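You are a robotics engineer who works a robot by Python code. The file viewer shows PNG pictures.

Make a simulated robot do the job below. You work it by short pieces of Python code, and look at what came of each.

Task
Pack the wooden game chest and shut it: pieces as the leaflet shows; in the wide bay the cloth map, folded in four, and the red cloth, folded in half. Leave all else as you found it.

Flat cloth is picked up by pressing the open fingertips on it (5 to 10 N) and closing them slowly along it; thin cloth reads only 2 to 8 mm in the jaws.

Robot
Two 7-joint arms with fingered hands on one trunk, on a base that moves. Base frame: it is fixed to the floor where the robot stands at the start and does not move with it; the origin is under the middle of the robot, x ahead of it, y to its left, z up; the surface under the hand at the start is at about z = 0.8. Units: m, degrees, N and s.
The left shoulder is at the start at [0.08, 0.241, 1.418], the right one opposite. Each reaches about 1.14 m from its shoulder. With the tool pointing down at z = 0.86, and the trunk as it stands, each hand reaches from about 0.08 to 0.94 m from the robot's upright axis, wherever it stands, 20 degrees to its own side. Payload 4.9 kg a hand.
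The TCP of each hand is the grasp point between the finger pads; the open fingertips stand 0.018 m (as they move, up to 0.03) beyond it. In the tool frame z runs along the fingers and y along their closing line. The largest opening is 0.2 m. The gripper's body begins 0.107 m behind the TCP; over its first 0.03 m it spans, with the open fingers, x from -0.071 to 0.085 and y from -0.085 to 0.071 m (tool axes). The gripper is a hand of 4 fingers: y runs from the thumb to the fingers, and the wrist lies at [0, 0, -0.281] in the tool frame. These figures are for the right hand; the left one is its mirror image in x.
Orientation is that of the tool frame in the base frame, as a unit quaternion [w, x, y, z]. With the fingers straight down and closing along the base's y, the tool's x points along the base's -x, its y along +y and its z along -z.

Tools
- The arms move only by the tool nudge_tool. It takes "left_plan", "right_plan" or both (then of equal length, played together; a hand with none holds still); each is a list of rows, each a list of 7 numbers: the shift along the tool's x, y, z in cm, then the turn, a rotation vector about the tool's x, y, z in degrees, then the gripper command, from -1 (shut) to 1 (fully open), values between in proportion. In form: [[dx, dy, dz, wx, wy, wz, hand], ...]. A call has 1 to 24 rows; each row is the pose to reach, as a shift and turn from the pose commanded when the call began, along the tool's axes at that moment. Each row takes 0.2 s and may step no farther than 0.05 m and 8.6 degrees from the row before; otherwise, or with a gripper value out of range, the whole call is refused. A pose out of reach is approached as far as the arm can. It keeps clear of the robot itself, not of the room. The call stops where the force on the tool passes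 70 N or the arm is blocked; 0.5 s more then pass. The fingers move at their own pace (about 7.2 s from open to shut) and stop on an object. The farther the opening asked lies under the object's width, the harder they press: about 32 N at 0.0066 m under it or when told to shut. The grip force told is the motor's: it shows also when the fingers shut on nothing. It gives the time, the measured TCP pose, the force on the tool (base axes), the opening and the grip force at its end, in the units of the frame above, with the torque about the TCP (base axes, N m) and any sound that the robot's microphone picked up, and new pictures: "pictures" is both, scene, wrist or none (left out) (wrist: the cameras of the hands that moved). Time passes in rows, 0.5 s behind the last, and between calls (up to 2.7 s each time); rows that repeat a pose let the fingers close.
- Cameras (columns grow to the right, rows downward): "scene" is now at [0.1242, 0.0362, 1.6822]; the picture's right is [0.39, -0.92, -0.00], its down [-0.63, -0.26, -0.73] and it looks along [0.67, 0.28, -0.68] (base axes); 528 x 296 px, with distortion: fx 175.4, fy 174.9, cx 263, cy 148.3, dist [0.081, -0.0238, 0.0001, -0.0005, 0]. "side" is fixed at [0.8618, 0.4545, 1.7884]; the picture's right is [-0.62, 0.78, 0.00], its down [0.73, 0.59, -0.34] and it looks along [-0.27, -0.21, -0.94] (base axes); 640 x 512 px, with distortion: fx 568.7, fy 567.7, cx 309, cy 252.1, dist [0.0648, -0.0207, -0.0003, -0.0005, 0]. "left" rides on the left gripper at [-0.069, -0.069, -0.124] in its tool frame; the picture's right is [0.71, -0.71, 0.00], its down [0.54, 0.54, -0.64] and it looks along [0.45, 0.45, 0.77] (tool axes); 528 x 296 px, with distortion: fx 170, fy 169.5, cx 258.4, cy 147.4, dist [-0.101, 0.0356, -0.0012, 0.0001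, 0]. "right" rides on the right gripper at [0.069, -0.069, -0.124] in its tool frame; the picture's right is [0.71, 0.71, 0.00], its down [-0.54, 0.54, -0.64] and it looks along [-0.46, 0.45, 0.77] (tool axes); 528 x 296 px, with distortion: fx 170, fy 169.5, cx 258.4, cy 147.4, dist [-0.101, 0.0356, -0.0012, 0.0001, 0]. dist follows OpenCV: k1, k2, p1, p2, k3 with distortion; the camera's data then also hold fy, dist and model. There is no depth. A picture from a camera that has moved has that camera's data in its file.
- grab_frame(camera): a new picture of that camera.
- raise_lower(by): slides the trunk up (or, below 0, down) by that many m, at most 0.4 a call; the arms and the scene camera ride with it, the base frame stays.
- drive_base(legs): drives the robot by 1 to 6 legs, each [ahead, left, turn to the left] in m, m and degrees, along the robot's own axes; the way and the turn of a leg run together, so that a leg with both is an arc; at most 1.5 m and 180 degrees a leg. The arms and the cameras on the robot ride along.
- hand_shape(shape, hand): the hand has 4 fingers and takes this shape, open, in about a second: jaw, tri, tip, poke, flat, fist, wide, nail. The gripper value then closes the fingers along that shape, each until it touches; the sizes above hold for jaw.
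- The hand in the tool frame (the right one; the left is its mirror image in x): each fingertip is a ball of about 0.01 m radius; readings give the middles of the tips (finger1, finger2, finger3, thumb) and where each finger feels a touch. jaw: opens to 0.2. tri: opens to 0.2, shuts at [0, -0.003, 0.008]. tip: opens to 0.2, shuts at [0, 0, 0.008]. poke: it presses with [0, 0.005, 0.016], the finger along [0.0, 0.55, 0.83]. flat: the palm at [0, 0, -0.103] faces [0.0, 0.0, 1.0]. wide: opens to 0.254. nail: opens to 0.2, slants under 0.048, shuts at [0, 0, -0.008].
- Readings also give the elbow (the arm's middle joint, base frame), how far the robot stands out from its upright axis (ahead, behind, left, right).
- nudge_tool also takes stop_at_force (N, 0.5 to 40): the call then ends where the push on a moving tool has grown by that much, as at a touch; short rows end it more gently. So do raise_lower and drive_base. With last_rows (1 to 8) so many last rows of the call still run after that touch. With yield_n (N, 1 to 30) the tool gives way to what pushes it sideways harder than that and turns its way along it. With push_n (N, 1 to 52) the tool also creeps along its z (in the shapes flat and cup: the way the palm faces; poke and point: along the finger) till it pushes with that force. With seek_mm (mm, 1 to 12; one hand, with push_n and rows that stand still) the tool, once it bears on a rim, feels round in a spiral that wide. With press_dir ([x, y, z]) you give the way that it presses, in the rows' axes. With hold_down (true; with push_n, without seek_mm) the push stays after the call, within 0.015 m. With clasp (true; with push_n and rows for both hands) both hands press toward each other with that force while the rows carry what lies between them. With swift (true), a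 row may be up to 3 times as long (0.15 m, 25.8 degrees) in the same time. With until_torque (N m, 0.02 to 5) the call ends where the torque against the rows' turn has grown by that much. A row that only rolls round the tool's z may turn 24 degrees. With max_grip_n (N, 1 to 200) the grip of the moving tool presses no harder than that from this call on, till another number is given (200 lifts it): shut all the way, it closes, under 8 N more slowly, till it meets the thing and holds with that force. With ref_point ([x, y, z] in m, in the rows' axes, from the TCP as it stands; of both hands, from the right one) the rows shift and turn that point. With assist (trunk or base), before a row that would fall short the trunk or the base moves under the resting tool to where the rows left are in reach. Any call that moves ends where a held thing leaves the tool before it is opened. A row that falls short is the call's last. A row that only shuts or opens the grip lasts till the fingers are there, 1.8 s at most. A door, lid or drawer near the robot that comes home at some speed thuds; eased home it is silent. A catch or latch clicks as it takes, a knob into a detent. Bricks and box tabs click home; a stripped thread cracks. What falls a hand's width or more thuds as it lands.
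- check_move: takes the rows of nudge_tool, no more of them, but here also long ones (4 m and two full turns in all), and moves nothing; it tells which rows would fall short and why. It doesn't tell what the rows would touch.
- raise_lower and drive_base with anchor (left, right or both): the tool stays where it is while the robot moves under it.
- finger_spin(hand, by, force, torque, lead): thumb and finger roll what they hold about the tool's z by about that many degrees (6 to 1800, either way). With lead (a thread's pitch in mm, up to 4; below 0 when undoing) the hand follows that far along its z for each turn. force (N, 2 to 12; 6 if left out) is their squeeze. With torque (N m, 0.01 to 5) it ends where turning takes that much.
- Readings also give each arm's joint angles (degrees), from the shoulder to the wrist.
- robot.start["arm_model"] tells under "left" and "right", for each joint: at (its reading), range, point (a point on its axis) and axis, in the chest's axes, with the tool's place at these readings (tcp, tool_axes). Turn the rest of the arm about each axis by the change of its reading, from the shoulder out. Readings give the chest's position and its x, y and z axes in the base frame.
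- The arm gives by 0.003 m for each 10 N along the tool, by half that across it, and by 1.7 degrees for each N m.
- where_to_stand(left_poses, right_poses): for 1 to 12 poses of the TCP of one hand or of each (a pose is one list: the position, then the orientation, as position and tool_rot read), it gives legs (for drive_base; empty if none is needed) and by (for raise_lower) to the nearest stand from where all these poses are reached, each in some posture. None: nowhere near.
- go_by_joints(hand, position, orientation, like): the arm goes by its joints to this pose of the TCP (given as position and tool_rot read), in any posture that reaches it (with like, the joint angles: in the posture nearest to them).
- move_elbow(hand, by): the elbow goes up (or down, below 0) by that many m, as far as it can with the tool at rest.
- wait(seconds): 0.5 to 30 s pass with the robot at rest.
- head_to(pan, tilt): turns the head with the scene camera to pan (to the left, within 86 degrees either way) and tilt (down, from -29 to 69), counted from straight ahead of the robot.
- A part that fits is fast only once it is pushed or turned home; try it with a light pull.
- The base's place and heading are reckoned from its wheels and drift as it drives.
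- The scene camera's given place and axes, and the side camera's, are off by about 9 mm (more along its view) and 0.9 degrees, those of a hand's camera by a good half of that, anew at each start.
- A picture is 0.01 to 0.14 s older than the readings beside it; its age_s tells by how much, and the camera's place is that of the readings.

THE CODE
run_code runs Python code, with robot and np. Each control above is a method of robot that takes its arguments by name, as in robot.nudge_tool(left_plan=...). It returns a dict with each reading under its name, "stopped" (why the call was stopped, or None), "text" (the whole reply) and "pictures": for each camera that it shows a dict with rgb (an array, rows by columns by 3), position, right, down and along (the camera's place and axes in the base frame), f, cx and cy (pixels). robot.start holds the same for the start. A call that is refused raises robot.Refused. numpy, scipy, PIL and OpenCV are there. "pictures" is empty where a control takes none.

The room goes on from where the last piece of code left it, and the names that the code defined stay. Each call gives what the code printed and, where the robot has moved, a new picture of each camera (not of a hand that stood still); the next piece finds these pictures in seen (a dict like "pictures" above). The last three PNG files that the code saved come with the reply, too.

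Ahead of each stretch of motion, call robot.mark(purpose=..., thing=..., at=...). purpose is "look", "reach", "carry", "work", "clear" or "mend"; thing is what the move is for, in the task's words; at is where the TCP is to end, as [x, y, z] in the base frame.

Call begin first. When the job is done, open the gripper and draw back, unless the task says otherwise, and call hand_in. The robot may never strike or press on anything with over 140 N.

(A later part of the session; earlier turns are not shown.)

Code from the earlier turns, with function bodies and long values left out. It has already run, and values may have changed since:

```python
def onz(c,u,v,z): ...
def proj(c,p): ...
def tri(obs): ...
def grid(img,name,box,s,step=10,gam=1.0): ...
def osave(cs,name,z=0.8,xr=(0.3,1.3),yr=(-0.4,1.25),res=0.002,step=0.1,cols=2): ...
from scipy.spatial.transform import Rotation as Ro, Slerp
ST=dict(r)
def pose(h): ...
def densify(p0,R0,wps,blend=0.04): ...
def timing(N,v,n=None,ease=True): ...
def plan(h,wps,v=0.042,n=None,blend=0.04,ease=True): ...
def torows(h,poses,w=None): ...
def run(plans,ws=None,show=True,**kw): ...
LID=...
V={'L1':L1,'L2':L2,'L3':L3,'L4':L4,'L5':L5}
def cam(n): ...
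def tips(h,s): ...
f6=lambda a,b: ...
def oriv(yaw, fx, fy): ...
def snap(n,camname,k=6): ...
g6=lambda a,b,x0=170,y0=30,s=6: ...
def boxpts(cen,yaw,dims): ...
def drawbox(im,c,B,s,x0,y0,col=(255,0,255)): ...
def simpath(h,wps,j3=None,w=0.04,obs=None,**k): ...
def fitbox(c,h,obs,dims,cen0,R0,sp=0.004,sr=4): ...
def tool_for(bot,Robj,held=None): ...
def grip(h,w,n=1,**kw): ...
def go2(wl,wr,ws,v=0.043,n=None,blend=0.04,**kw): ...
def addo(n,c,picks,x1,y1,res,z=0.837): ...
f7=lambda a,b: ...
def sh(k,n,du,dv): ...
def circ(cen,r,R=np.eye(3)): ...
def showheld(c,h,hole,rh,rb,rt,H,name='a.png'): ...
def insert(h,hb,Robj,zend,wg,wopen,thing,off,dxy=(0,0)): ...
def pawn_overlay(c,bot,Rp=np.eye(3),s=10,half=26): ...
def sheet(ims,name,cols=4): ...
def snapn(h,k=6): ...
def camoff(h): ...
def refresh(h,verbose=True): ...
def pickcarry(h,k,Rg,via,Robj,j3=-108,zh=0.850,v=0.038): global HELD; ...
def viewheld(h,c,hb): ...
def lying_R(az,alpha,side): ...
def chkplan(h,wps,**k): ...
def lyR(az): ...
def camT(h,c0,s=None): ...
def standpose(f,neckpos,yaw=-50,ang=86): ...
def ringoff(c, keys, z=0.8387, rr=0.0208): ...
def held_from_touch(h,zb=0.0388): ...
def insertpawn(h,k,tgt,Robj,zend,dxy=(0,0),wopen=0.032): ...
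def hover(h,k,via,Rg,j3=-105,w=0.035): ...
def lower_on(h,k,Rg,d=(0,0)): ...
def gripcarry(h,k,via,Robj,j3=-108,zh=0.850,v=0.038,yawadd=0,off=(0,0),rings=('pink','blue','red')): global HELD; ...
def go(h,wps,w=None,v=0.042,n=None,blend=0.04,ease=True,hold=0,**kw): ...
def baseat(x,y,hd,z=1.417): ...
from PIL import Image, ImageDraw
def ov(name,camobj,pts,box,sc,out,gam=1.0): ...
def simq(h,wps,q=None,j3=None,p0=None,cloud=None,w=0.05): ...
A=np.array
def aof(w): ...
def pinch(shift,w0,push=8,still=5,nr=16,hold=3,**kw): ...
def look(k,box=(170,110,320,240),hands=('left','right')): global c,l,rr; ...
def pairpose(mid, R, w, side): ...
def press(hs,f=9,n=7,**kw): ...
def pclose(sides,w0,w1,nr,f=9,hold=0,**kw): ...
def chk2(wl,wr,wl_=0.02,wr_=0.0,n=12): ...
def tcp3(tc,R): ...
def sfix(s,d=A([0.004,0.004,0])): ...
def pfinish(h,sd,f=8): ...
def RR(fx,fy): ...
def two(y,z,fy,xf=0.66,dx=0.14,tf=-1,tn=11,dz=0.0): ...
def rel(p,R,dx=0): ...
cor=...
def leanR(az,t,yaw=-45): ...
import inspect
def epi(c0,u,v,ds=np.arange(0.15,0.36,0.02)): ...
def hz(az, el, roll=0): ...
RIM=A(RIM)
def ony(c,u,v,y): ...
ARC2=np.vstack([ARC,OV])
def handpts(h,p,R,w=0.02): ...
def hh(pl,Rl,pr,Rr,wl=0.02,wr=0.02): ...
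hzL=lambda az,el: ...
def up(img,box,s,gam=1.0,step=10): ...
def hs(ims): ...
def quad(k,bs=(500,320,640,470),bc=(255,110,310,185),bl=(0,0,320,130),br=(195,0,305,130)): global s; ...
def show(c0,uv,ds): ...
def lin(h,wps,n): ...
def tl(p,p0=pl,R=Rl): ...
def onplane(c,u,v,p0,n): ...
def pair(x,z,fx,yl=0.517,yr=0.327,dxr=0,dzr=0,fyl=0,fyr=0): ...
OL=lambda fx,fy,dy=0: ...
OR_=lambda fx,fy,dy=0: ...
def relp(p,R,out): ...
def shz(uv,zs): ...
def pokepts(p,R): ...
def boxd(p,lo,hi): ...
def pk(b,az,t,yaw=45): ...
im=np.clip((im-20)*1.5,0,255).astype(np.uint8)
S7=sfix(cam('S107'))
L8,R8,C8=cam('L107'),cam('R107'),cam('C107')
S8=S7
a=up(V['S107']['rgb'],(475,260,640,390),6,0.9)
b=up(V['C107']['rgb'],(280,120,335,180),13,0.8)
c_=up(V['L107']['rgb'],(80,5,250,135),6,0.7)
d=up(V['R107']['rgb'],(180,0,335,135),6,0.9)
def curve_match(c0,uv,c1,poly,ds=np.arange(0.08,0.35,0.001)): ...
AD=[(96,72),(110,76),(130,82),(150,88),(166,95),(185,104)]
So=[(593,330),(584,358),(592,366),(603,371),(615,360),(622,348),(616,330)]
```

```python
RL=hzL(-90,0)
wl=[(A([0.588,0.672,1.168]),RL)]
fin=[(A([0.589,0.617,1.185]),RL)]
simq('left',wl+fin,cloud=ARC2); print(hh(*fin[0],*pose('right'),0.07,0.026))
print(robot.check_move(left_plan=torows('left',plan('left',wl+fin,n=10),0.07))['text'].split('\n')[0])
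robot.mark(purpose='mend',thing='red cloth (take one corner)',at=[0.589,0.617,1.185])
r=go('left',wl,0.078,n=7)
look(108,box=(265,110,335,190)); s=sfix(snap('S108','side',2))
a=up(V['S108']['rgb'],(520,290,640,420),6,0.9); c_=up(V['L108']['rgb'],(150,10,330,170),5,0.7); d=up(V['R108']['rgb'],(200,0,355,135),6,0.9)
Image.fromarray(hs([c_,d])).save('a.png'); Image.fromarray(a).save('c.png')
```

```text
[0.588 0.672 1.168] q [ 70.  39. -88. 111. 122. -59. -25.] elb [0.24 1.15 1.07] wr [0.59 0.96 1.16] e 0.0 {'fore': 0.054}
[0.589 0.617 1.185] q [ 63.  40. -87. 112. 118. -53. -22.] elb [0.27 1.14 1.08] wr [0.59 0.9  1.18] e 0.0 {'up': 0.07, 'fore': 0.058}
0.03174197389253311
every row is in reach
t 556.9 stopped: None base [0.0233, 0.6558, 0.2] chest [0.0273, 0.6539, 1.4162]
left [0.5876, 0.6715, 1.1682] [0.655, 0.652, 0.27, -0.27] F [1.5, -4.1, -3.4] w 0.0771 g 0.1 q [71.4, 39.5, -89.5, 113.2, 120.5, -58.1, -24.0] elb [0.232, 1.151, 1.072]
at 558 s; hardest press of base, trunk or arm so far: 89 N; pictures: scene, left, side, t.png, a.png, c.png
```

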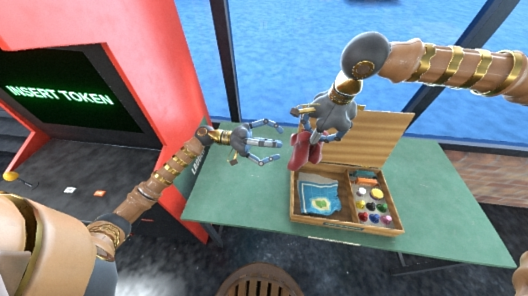

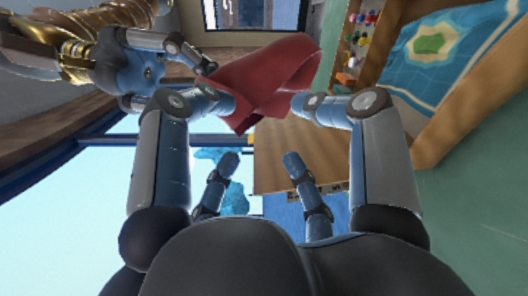

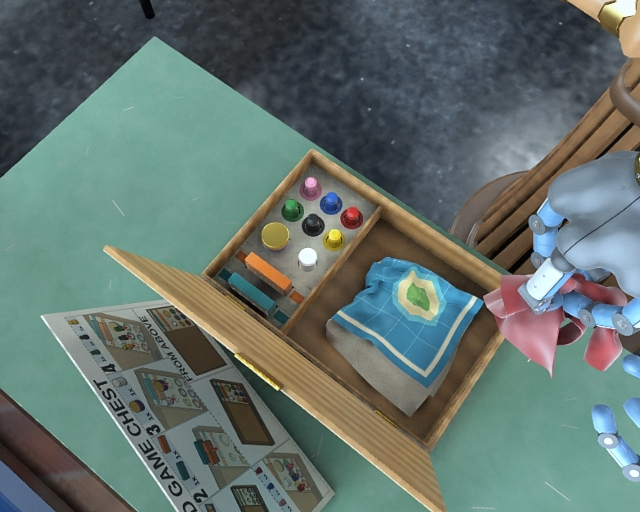

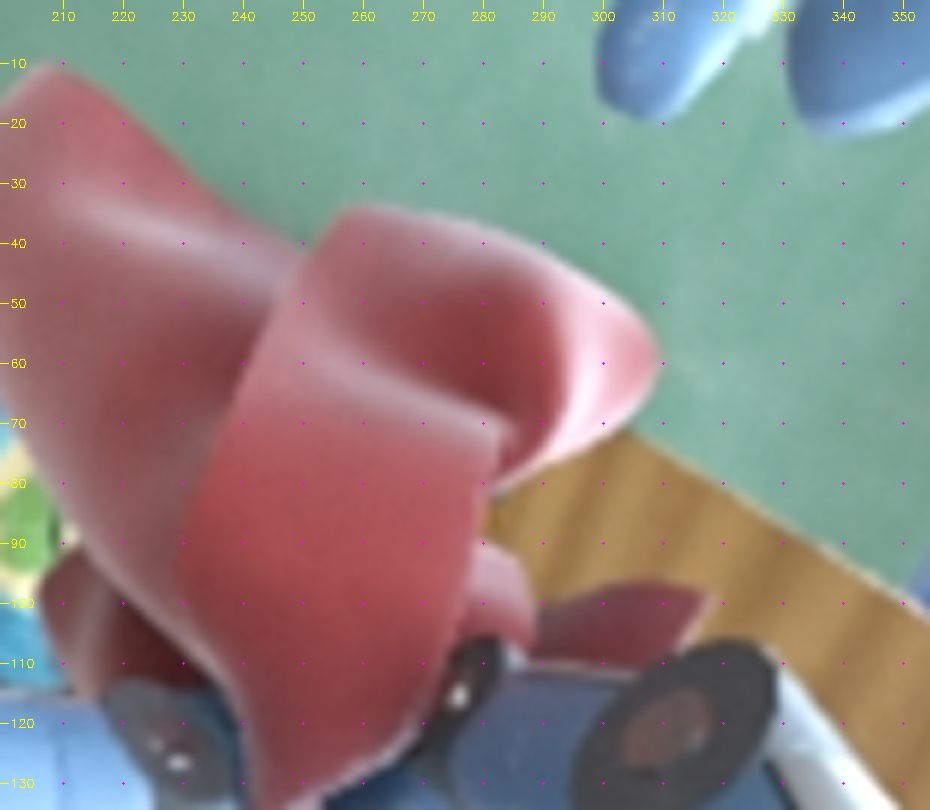

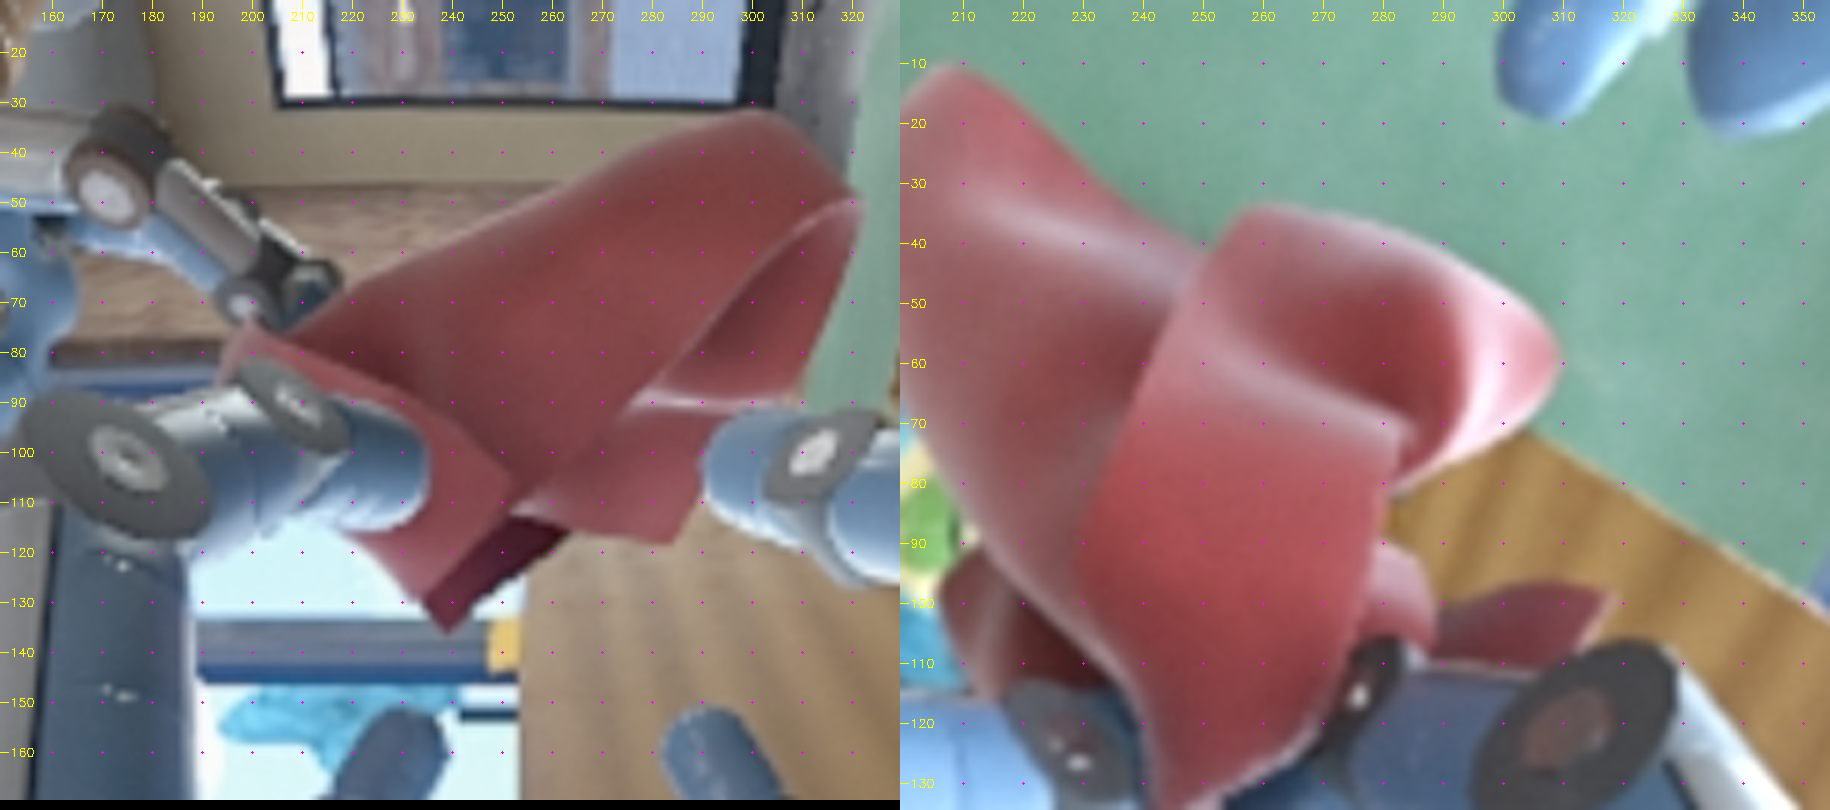

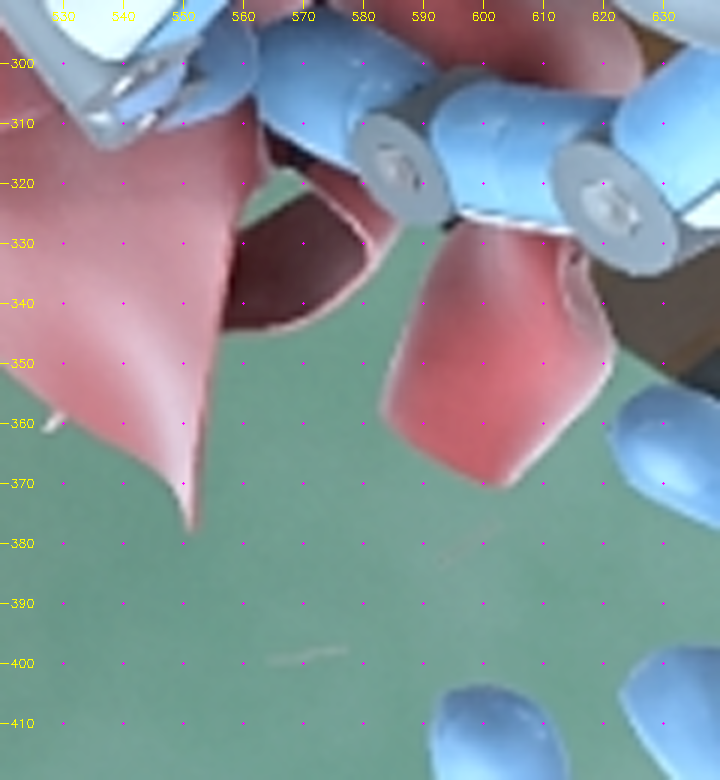

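```python
L9,R9,C9=cam('L108'),cam('R108'),cam('C108'); S9=s
for uv in [(253,105),(243,118),(235,129),(228,122),(240,95)]:
    print(uv)
    for p in epi(L9,*uv,np.arange(0.18,0.25,0.01)): print('  ',p.round(3),'S',np.ravel(proj(S9,p)).round(0),'R',np.ravel(proj(R9,p)).round(0),'C',np.ravel(proj(C9,p)).round(0),'L107',np.ravel(proj(L8,p)).round(0))
```

```text
(253, 105)
   [0.566 0.641 1.177] S [627. 355.] R [262.   2.] C [284. 147.] L107 [166.  96.]
   [0.571 0.632 1.177] S [617. 353.] R [263.  16.] C [287. 146.] L107 [167.  97.]
   [0.575 0.623 1.178] S [607. 350.] R [264.  29.] C [289. 145.] L107 [168.  98.]
   [0.579 0.614 1.178] S [598. 348.] R [264.  41.] C [292. 145.] L107 [169.  98.]
   [0.584 0.605 1.178] S [588. 346.] R [265.  52.] C [294. 144.] L107 [170.  99.]
   [0.588 0.596 1.178] S [578. 344.] R [266.  62.] C [297. 143.] L107 [171.  99.]
   [0.592 0.587 1.179] S [569. 342.] R [267.  72.] C [299. 143.] L107 [172. 100.]
   [0.597 0.578 1.179] S [559. 339.] R [267.  82.] C [301. 142.] L107 [173. 100.]
(243, 118)
   [0.578 0.648 1.188] S [633. 366.] R [280.  -2.] C [283. 142.] L107 [159. 112.]
   [0.583 0.639 1.189] S [623. 364.] R [281.  13.] C [285. 141.] L107 [160. 112.]
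   [0.588 0.63  1.189] S [613. 363.] R [283.  26.] C [288. 140.] L107 [161. 113.]
   [0.593 0.622 1.19 ] S [604. 361.] R [284.  39.] C [290. 140.] L107 [162. 114.]
   [0.598 0.613 1.191] S [594. 359.] R [285.  51.] C [292. 139.] L107 [163. 114.]
   [0.603 0.605 1.192] S [584. 358.] R [286.  62.] C [295. 138.] L107 [164. 115.]
   [0.608 0.596 1.193] S [575. 356.] R [287.  72.] C [297. 137.] L107 [164. 116.]
   [0.613 0.587 1.193] S [565. 354.] R [288.  82.] C [300. 136.] L107 [165. 116.]
(235, 129)
   [0.587 0.654 1.196] S [639. 376.] R [297.  -8.] C [281. 139.] L107 [153. 125.]
   [0.593 0.646 1.197] S [630. 375.] R [299.   8.] C [284. 138.] L107 [154. 126.]
   [0.598 0.638 1.199] S [620. 374.] R [300.  22.] C [286. 137.] L107 [155. 126.]
   [0.604 0.63  1.2  ] S [610. 373.] R [302.  35.] C [288. 136.] L107 [156. 127.]
   [0.609 0.621 1.201] S [601. 372.] R [303.  48.] C [291. 134.] L107 [157. 128.]
   [0.615 0.613 1.202] S [591. 370.] R [305.  60.] C [293. 133.] L107 [158. 128.]
   [0.62  0.605 1.204] S [582. 369.] R [306.  71.] C [295. 132.] L107 [158. 129.]
   [0.626 0.597 1.205] S [572. 368.] R [307.  81.] C [298. 131.] L107 [159. 129.]
(228, 122)
   [0.58  0.651 1.203] S [644. 368.] R [291.  -8.] C [282. 139.] L107 [142. 119.]
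   [0.586 0.643 1.205] S [634. 366.] R [293.   8.] C [285. 138.] L107 [144. 120.]
   [0.591 0.635 1.206] S [625. 365.] R [294.  23.] C [287. 137.] L107 [145. 120.]
   [0.596 0.626 1.208] S [615. 363.] R [296.  37.] C [290. 136.] L107 [146. 121.]
   [0.601 0.618 1.21 ] S [606. 361.] R [297.  50.] C [292. 135.] L107 [147. 122.]
   [0.606 0.609 1.211] S [596. 360.] R [299.  63.] C [294. 133.] L107 [148. 122.]
   [0.611 0.601 1.213] S [587. 358.] R [300.  75.] C [297. 132.] L107 [148. 123.]
   [0.616 0.592 1.215] S [577. 356.] R [301.  86.] C [299. 131.] L107 [149. 123.]
(240, 95)
   [0.557 0.638 1.19 ] S [635. 343.] R [253.   1.] C [285. 146.] L107 [149.  88.]
   [0.561 0.628 1.191] S [625. 341.] R [253.  16.] C [288. 146.] L107 [150.  88.]
   [0.565 0.619 1.192] S [616. 338.] R [254.  30.] C [291. 145.] L107 [151.  89.]
   [0.568 0.61  1.193] S [606. 335.] R [255.  43.] C [293. 144.] L107 [152.  90.]
   [0.572 0.601 1.194] S [597. 332.] R [256.  55.] C [296. 144.] L107 [153.  91.]
   [0.576 0.592 1.195] S [587. 329.] R [256.  67.] C [298. 143.] L107 [154.  91.]
   [0.58  0.582 1.196] S [578. 326.] R [257.  78.] C [301. 142.] L107 [155.  92.]
   [0.584 0.573 1.197] S [569. 323.] R [258.  88.] C [304. 142.] L107 [155.  92.]
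at 558 s; hardest press of base, trunk or arm so far: 89 N; pictures: none, as the robot has not moved
```

```python
fin=A([0.586,0.616,1.197]); low=A([0.586,0.618,1.172])
ps=plan('left',[(low,RL)],n=5); ws=[0.078]*5
for t in np.linspace(0,1,12)[1:]:
    ps.append((low+(fin-low)*t,RL,0)); ws.append(0.078-0.06*t)
ps+=[(fin,RL,0)]*3; ws+=[0.008,0,0]
print(min(hh(a[0],a[1],*pose('right'),w,0.026) for a,w in zip(ps,ws)))
res=robot.check_move(left_plan=torows('left',ps,ws))['text'].split('\n')[0]; print(res)
if res.startswith('every'):
    r=run({'left':ps},{'left':ws},max_grip_n=25)
    look(109,box=(265,110,335,190)); s=sfix(snap('S109','side',2))
    a=up(V['S109']['rgb'],(520,290,640,420),6,0.9); c_=up(V['L109']['rgb'],(170,40,350,200),5,0.7); d=up(V['R109']['rgb'],(200,0,355,135),6,0.9)
    Image.fromarray(hs([c_,d])).save('a.png'); Image.fromarray(a).save('c.png')
```

```text
0.0316405853274174
every row is in reach
t 561.6 stopped: None base [0.0233, 0.6558, 0.2] chest [0.0274, 0.6537, 1.4156]
left [0.5855, 0.6158, 1.1965] [0.654, 0.653, 0.271, -0.27] F [1.6, -2.7, -1.9] w 0.022 g 25.2 q [64.2, 41.7, -88.3, 116.2, 117.3, -50.4, -18.4] elb [0.269, 1.145, 1.082]
at 564 s; hardest press of base, trunk or arm so far: 89 N; pictures: scene, left, side, t.png, a.png, c.png
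```

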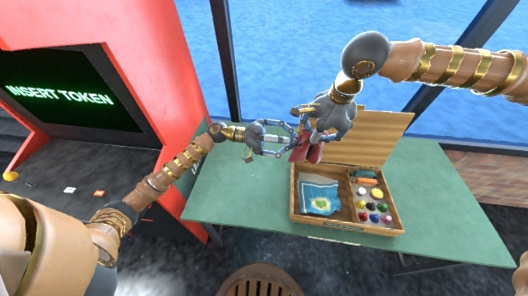

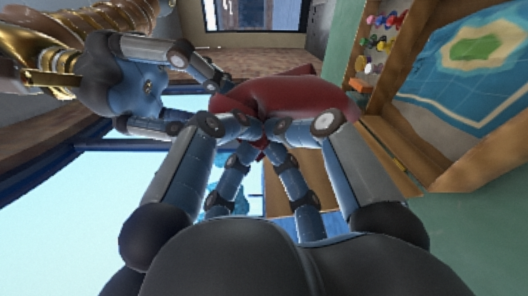

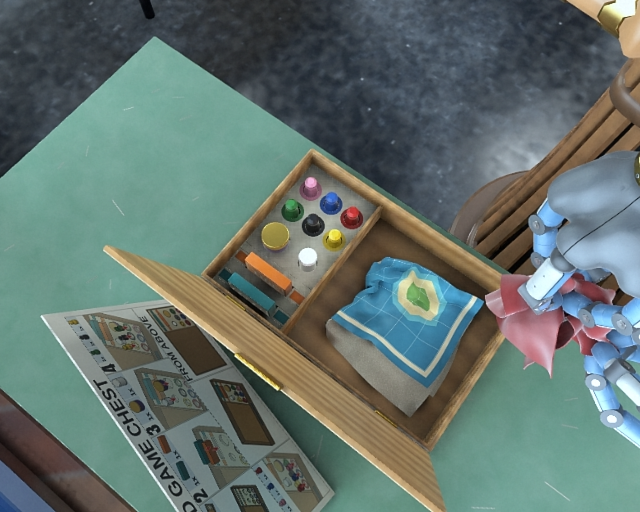

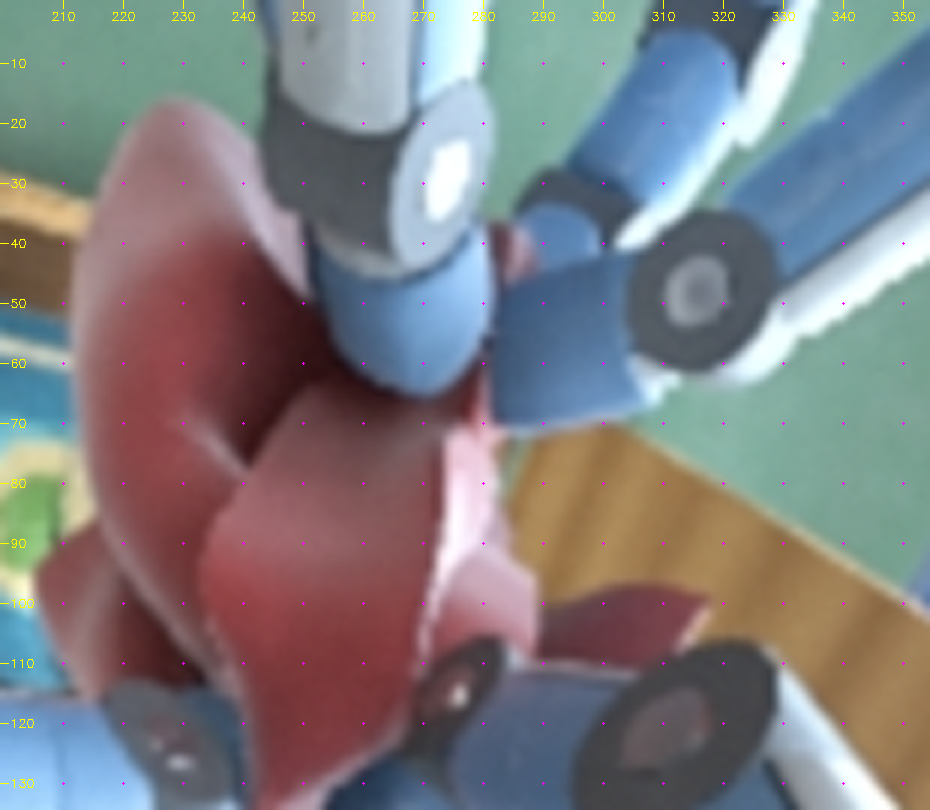

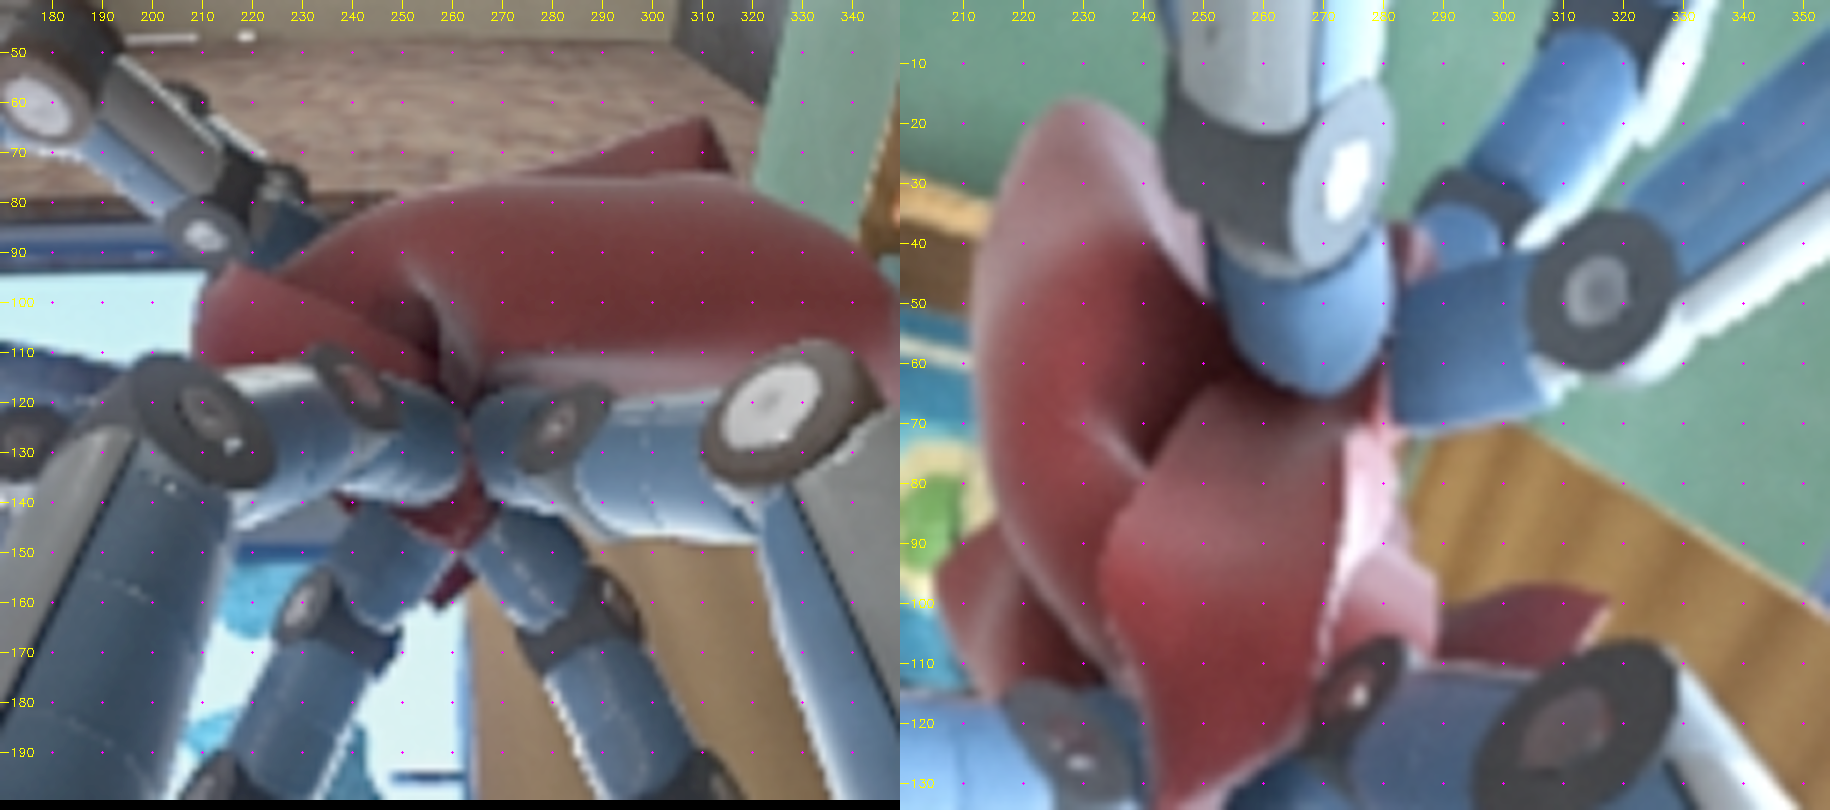

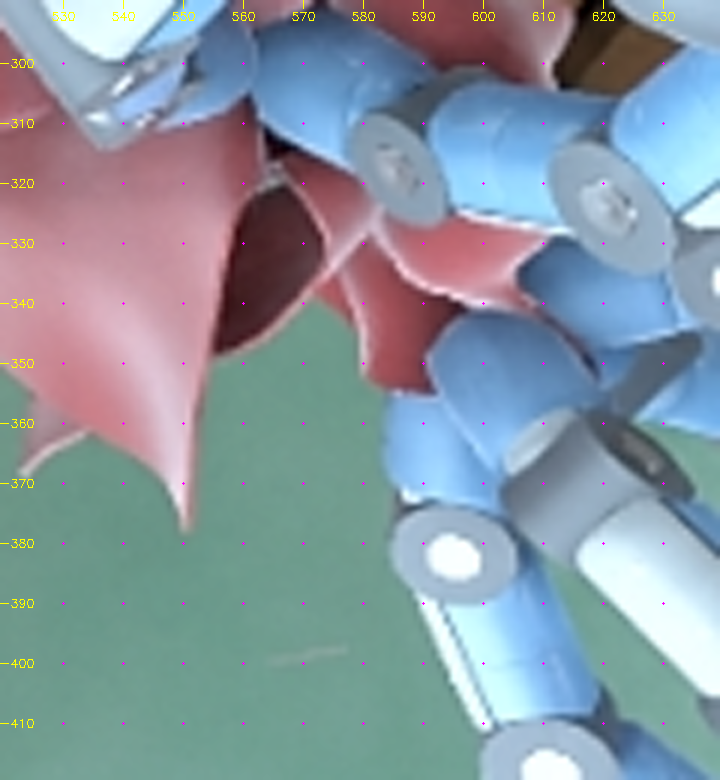

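```python
pl,Rl=pose('left'); pr,Rr=pose('right')
sh=A([0,0.045,0.025])
PL=[(pl+sh*t,Rl,0) for t in (0.2,0.5,0.8,1,1,1,1,1)]; PR=[(pr+sh*t,Rr,0) for t in (0.2,0.5,0.8,1,1,1,1,1)]
wsr=[0,0,0.04,0.06,0.08,0.1,0.11,0.11]+[0.11]*16
wm=0.11; Rm=leanR(180-14,7,-59)
FARD=[1,-0.25,0]
Gm=pairpose([0.675,0.461,0.826],Rm,wm,FARD); print(Gm.round(3))
def seg(p0,R0,wps,n):
    P,Q,sg=densify(p0,R0,wps,0.04); idx=timing(len(P),0.042,n,True)
    return [(P[i],Ro.from_quat(Q[i]).as_matrix(),0) for i in idx]
PL+=seg(pl+sh,Rl,[(A([0.585,0.73,1.23]),hzL(-88,-25))],9); PL+=[PL[-1]]*7
PR+=seg(pr+sh,Rr,[(A([0.59,0.47,1.27]),oriv(-100,8,2)),(A([0.62,0.45,1.05]),oriv(-70,0,0)),(Gm+A([0,0,0.05]),Rm)],16)
simq('left',[PL[7][:2],PL[12][:2],PL[-1][:2]],cloud=ARC2); simq('right',[a[:2] for a in PR[8::3]]+[(Gm,Rm)],cloud=np.vstack([LID,RIM]),w=0.11)
print(min(hh(a[0],a[1],b[0],b[1],0.022,0.026 if i<3 else min(0.11,0.026+0.0056*(i-1))) for i,(a,b) in enumerate(zip(PL,PR))))
print(max(np.linalg.norm(a[0]-b[0]) for a,b in zip(PR[:-1],PR[1:])))
res=robot.check_move(left_plan=torows('left',PL,0),right_plan=torows('right',PR,wsr))['text'].split('\n')[0]; print(res)
```

```text
[0.632 0.472 0.839]
[0.586 0.661 1.221] q [ 67.  43. -85. 115. 122. -55. -19.] elb [0.26 1.16 1.09] wr [0.59 0.94 1.21] e 0.0 {'fore': 0.066}
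[0.585 0.703 1.227] q [ 68.  56. -84. 119. 117. -56.  -8.] elb [0.28 1.23 1.17] wr [0.58 0.98 1.29] e 0.0 {}
[0.585 0.73  1.23 ] q [ 69.  65. -83. 121. 114. -58.  -1.] elb [0.29 1.26 1.23] wr [0.58 0.99 1.34] e 0.0 {}
[0.582 0.568 1.265] q [ 42. 102. -79. 124.  97. -88. 106.] elb [0.45 0.15 1.52] wr [0.54 0.56 1.55] e 0.0 {}
[0.591 0.477 1.257] q [ 52.  99. -78. 125.  98. -91.  83.] elb [0.4  0.09 1.5 ] wr [0.55 0.47 1.54] e 0.0 {}
[0.605 0.46  1.162] q [ 52.  93. -88. 122.  90. -88.  66.] elb [0.41 0.09 1.44] wr [0.58 0.46 1.45] e 0.0 {}
[0.618 0.452 1.06 ] q [ 50.  87. -98. 117.  84. -84.  49.] elb [0.42 0.1  1.39] wr [0.61 0.46 1.34] e 0.0 {}
[0.627 0.462 0.958] q [  47.   81. -105.  108.   80.  -80.   37.] elb [0.43 0.12 1.33] wr [0.64 0.46 1.24] e 0.0 {'fing': 0.054}
[0.632 0.472 0.889] q [  44.   76. -109.  100.   79.  -77.   29.] elb [0.44 0.14 1.29] wr [0.66 0.47 1.17] e 0.0 {'wr': 0.073, 'body': 0.055, 'fing': 0.034}
[0.632 0.472 0.839] q [  43.   73. -112.   96.   76.  -74.   27.] elb [0.44 0.15 1.27] wr [0.66 0.47 1.12] e 0.0 {'fore': 0.079, 'wr': 0.061, 'body': 0.044, 'fing': 0.036}
0.02106219868082655
0.035224457959822916
every row is in reach
at 564 s; hardest press of base, trunk or arm so far: 89 N; pictures: scene, side
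```

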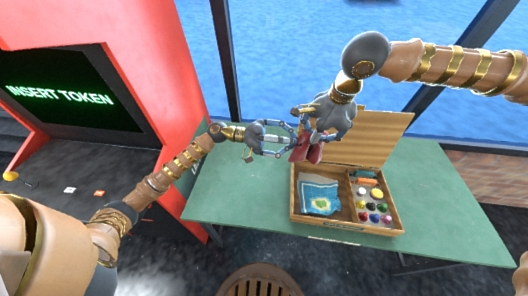

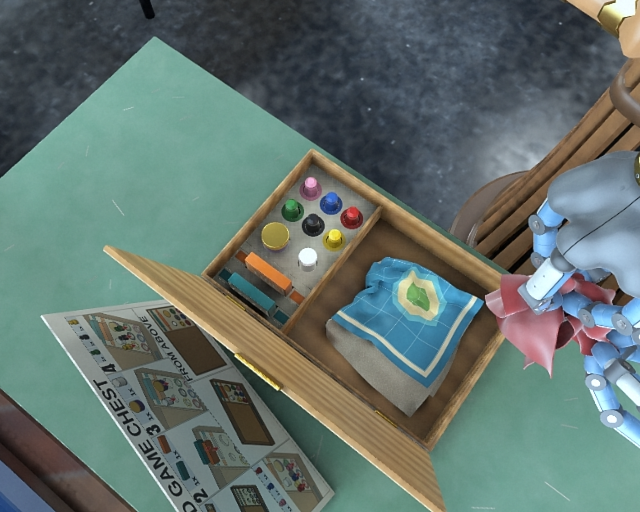

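```python
PL2=PL[:5]+PL[8:]; PR2=PR[:5]+PR[8:]; wsr=[0,0,0.04,0.048,0.054]+[0.054,0.056,0.062]+[0.11]*13
print(len(PL2),len(wsr),min(hh(a[0],a[1],b[0],b[1],0.022,max(0.026,min(w,0.054+0.0056*max(0,i-6)))) for i,(a,b,w) in enumerate(zip(PL2,PR2,wsr))))
robot.mark(purpose='mend',thing='cloth map (even out its layers); red cloth hangs by one corner',at=[float(x) for x in PR2[-1][0]])
r=run({'left':PL2,'right':PR2},{'left':0,'right':wsr})
if r['stopped']: print(r['stopped'])
```

```text
21 21 0.022880878439977822
t 569.1 stopped: None base [0.0233, 0.6558, 0.2] chest [0.0278, 0.6543, 1.4156]
left [0.5856, 0.7305, 1.2302] [0.499, 0.774, 0.334, -0.201] F [1.1, -2.9, -2.3] w 0.0216 g 24.8 q [68.9, 64.9, -83.1, 123.0, 113.9, -57.9, 0.5] elb [0.287, 1.259, 1.231]
right [0.633, 0.4737, 0.8896] [-0.059, 0.492, 0.868, -0.015] F [0.0, -1.0, 1.8] w 0.1088 g 0.0 q [44.7, 75.6, -108.9, 100.8, 78.4, -76.4, 28.4] elb [0.435, 0.138, 1.292]
at 569 s; hardest press of base, trunk or arm so far: 89 N; pictures: scene, right, left, side
```

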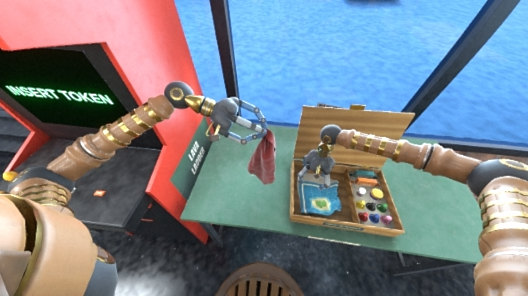

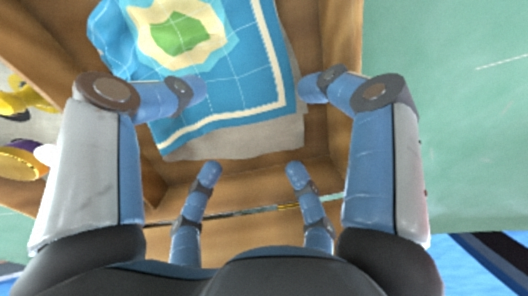

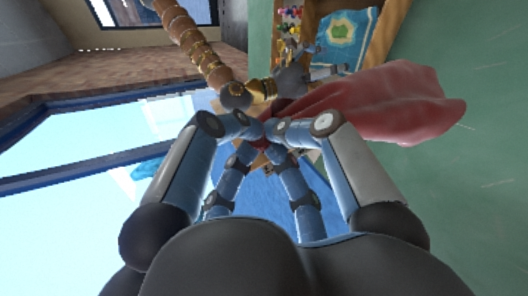

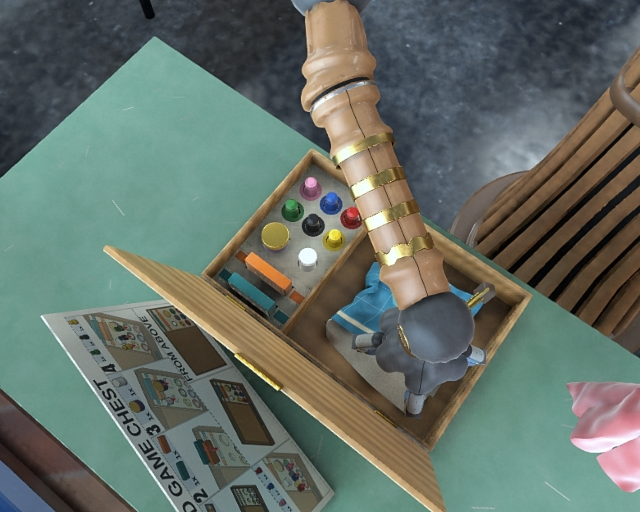

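```python
look(110); look(110,box=(235,100,370,230)); osave([cam('R110'),S7],'c.png',0.815,(0.44,0.74),(0.30,0.58),0.0005,0.02,2)
```

```text
Traceback (most recent call last):
  File "code229", line 1, in <module>
    look(110); look(110,box=(235,100,370,230)); osave([cam('R110'),S7],'c.png',0.815,(0.44,0.74),(0.30,0.58),0.0005,0.02,2)
    ~~~~^^^^^
  File "code91", line 8, in look
    if 'left' in hands: l=snap(f'L{k}','left',3); ims.append(V[f'L{k}']['rgb'])
                          ~~~~^^^^^^^^^^^^^^^^^^
  File "code22", line 11, in snap
    V[n]=avg(camname,k); SS[n]=dict(ST); return cam(n)
                                                ~~~^^^
  File "code20", line 13, in cam
    def cam(n): return cor(V[n],MT[n[0]])
                       ~~~^^^^^^^^^^^^^^^
TypeError: 'numpy.ndarray' object is not callable
at 572 s; hardest press of base, trunk or arm so far: 89 N; pictures: none, as the robot has not moved
```

```python
print(type(cor))
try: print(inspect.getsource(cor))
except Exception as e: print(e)
import linecache
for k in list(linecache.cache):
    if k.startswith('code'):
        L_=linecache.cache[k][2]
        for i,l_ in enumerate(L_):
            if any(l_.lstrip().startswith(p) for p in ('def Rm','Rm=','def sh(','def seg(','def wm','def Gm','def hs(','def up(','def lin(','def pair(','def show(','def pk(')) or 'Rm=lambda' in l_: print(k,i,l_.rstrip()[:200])
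```

```text
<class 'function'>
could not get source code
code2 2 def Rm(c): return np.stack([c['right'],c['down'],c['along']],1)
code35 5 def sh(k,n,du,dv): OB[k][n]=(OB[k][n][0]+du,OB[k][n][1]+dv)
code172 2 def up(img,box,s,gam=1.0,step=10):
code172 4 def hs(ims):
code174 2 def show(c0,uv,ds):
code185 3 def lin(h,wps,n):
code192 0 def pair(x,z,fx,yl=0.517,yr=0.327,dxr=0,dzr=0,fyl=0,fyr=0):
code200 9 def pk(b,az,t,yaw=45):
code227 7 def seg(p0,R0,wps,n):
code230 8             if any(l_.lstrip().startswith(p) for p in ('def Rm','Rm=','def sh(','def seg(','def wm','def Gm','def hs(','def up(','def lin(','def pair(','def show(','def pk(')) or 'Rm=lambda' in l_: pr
at 572 s; hardest press of base, trunk or arm so far: 89 N; pictures: none, as the robot has not moved
```

```python
RM_=Rm
def Rm(c): return np.stack([c['right'],c['down'],c['along']],1)
look(110); look(110,box=(235,100,370,230)); osave([cam('R110'),S7],'c.png',0.815,(0.44,0.74),(0.30,0.58),0.0005,0.02,2)
```

```text
at 575 s; hardest press of base, trunk or arm so far: 89 N; pictures: a.png, b.png, c.png
```

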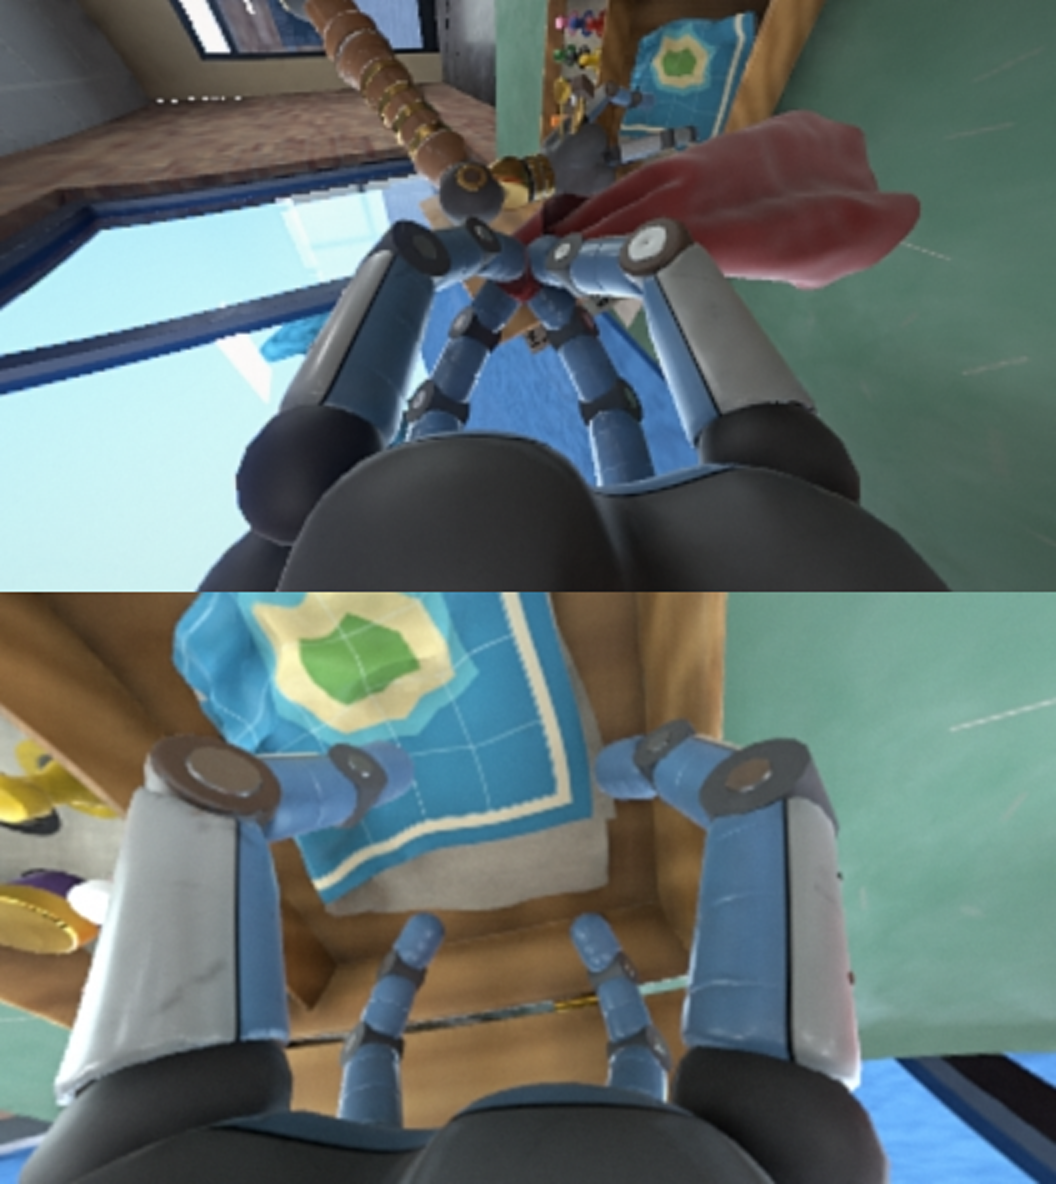

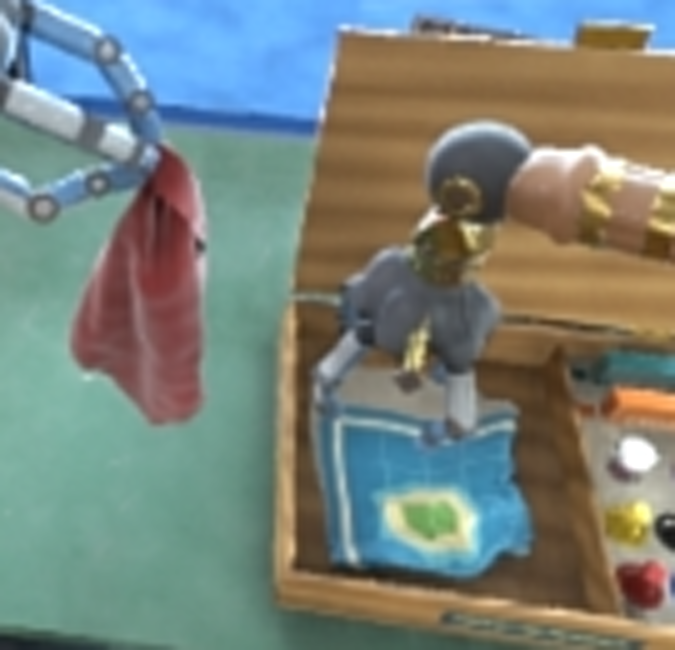

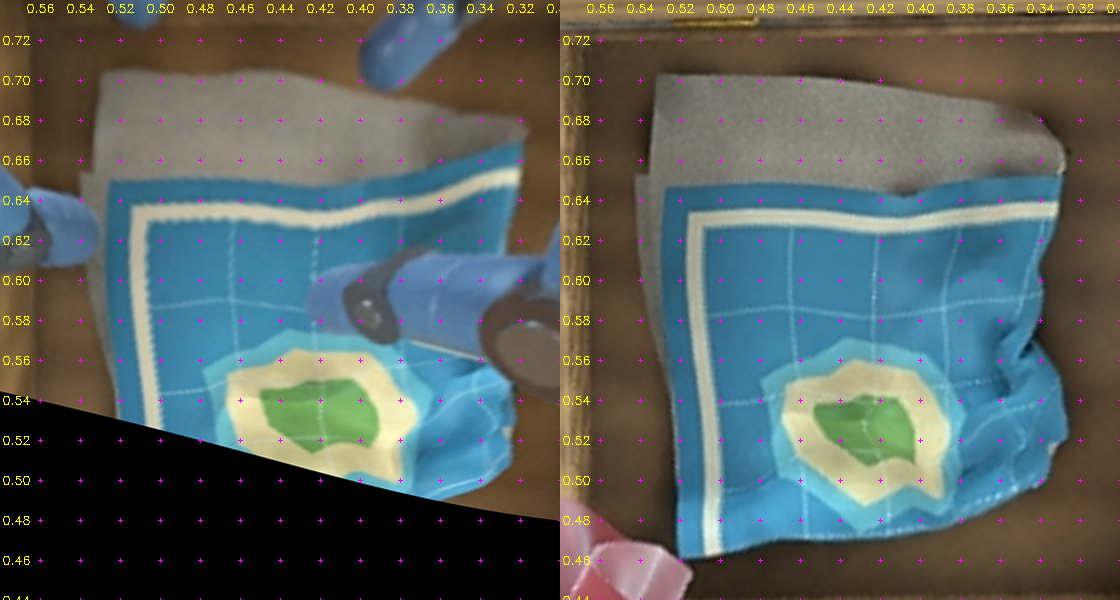

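```python
Ra_=leanR(173,7,-52); Rb_=leanR(178,7,-47)
G0=pairpose([0.681,0.461,0.825],Ra_,wm,[1,-0.1,0])
r=go('right',[(G0,Ra_)],wm,n=4)
r=press(['right'],5,5)
p0,R0=pose('right')
G1=pairpose([0.646,0.462,0.825],Rb_,wm,[1,0,0]); G1[2]+=p0[2]-G0[2]
r=run({'right':lin('right',[(G1,Rb_)],9)},{'right':wm},push_n=5)
look(111,box=(280,140,370,230),hands=('right',)); osave([cam('R111'),sfix(snap('S111','side',2))],'c.png',0.815,(0.44,0.74),(0.30,0.58),0.0005,0.02,2)
```

```text
t 575.8 stopped: None base [0.0233, 0.6558, 0.2] chest [0.0278, 0.6543, 1.4162]
right [0.6372, 0.4659, 0.8385] [-0.058, 0.438, 0.897, -0.018] F [-0.4, -0.1, 2.4] w 0.1088 g 0.0 q [43.4, 72.8, -112.1, 95.7, 76.0, -73.4, 19.2] elb [0.435, 0.15, 1.269]
t 577.2 stopped: None base [0.0233, 0.6558, 0.2] chest [0.0278, 0.6544, 1.4162]
right [0.6375, 0.467, 0.8355] [-0.057, 0.438, 0.897, -0.018] F [-0.3, -0.3, 1.8] w 0.1088 g 0.0 q [43.3, 72.6, -112.2, 95.4, 75.8, -73.3, 19.2] elb [0.435, 0.151, 1.267]
t 579.5 stopped: None base [0.0233, 0.6558, 0.2] chest [0.0274, 0.6543, 1.4162]
right [0.6018, 0.463, 0.8347] [-0.054, 0.396, 0.916, -0.022] F [2.4, 0.1, 4.9] w 0.1087 g 0.2 q [45.8, 72.8, -114.5, 101.3, 73.2, -73.5, 18.1] elb [0.423, 0.136, 1.268]
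at 580 s; hardest press of base, trunk or arm so far: 89 N; pictures: scene, right, side, a.png, b.png, c.png
```

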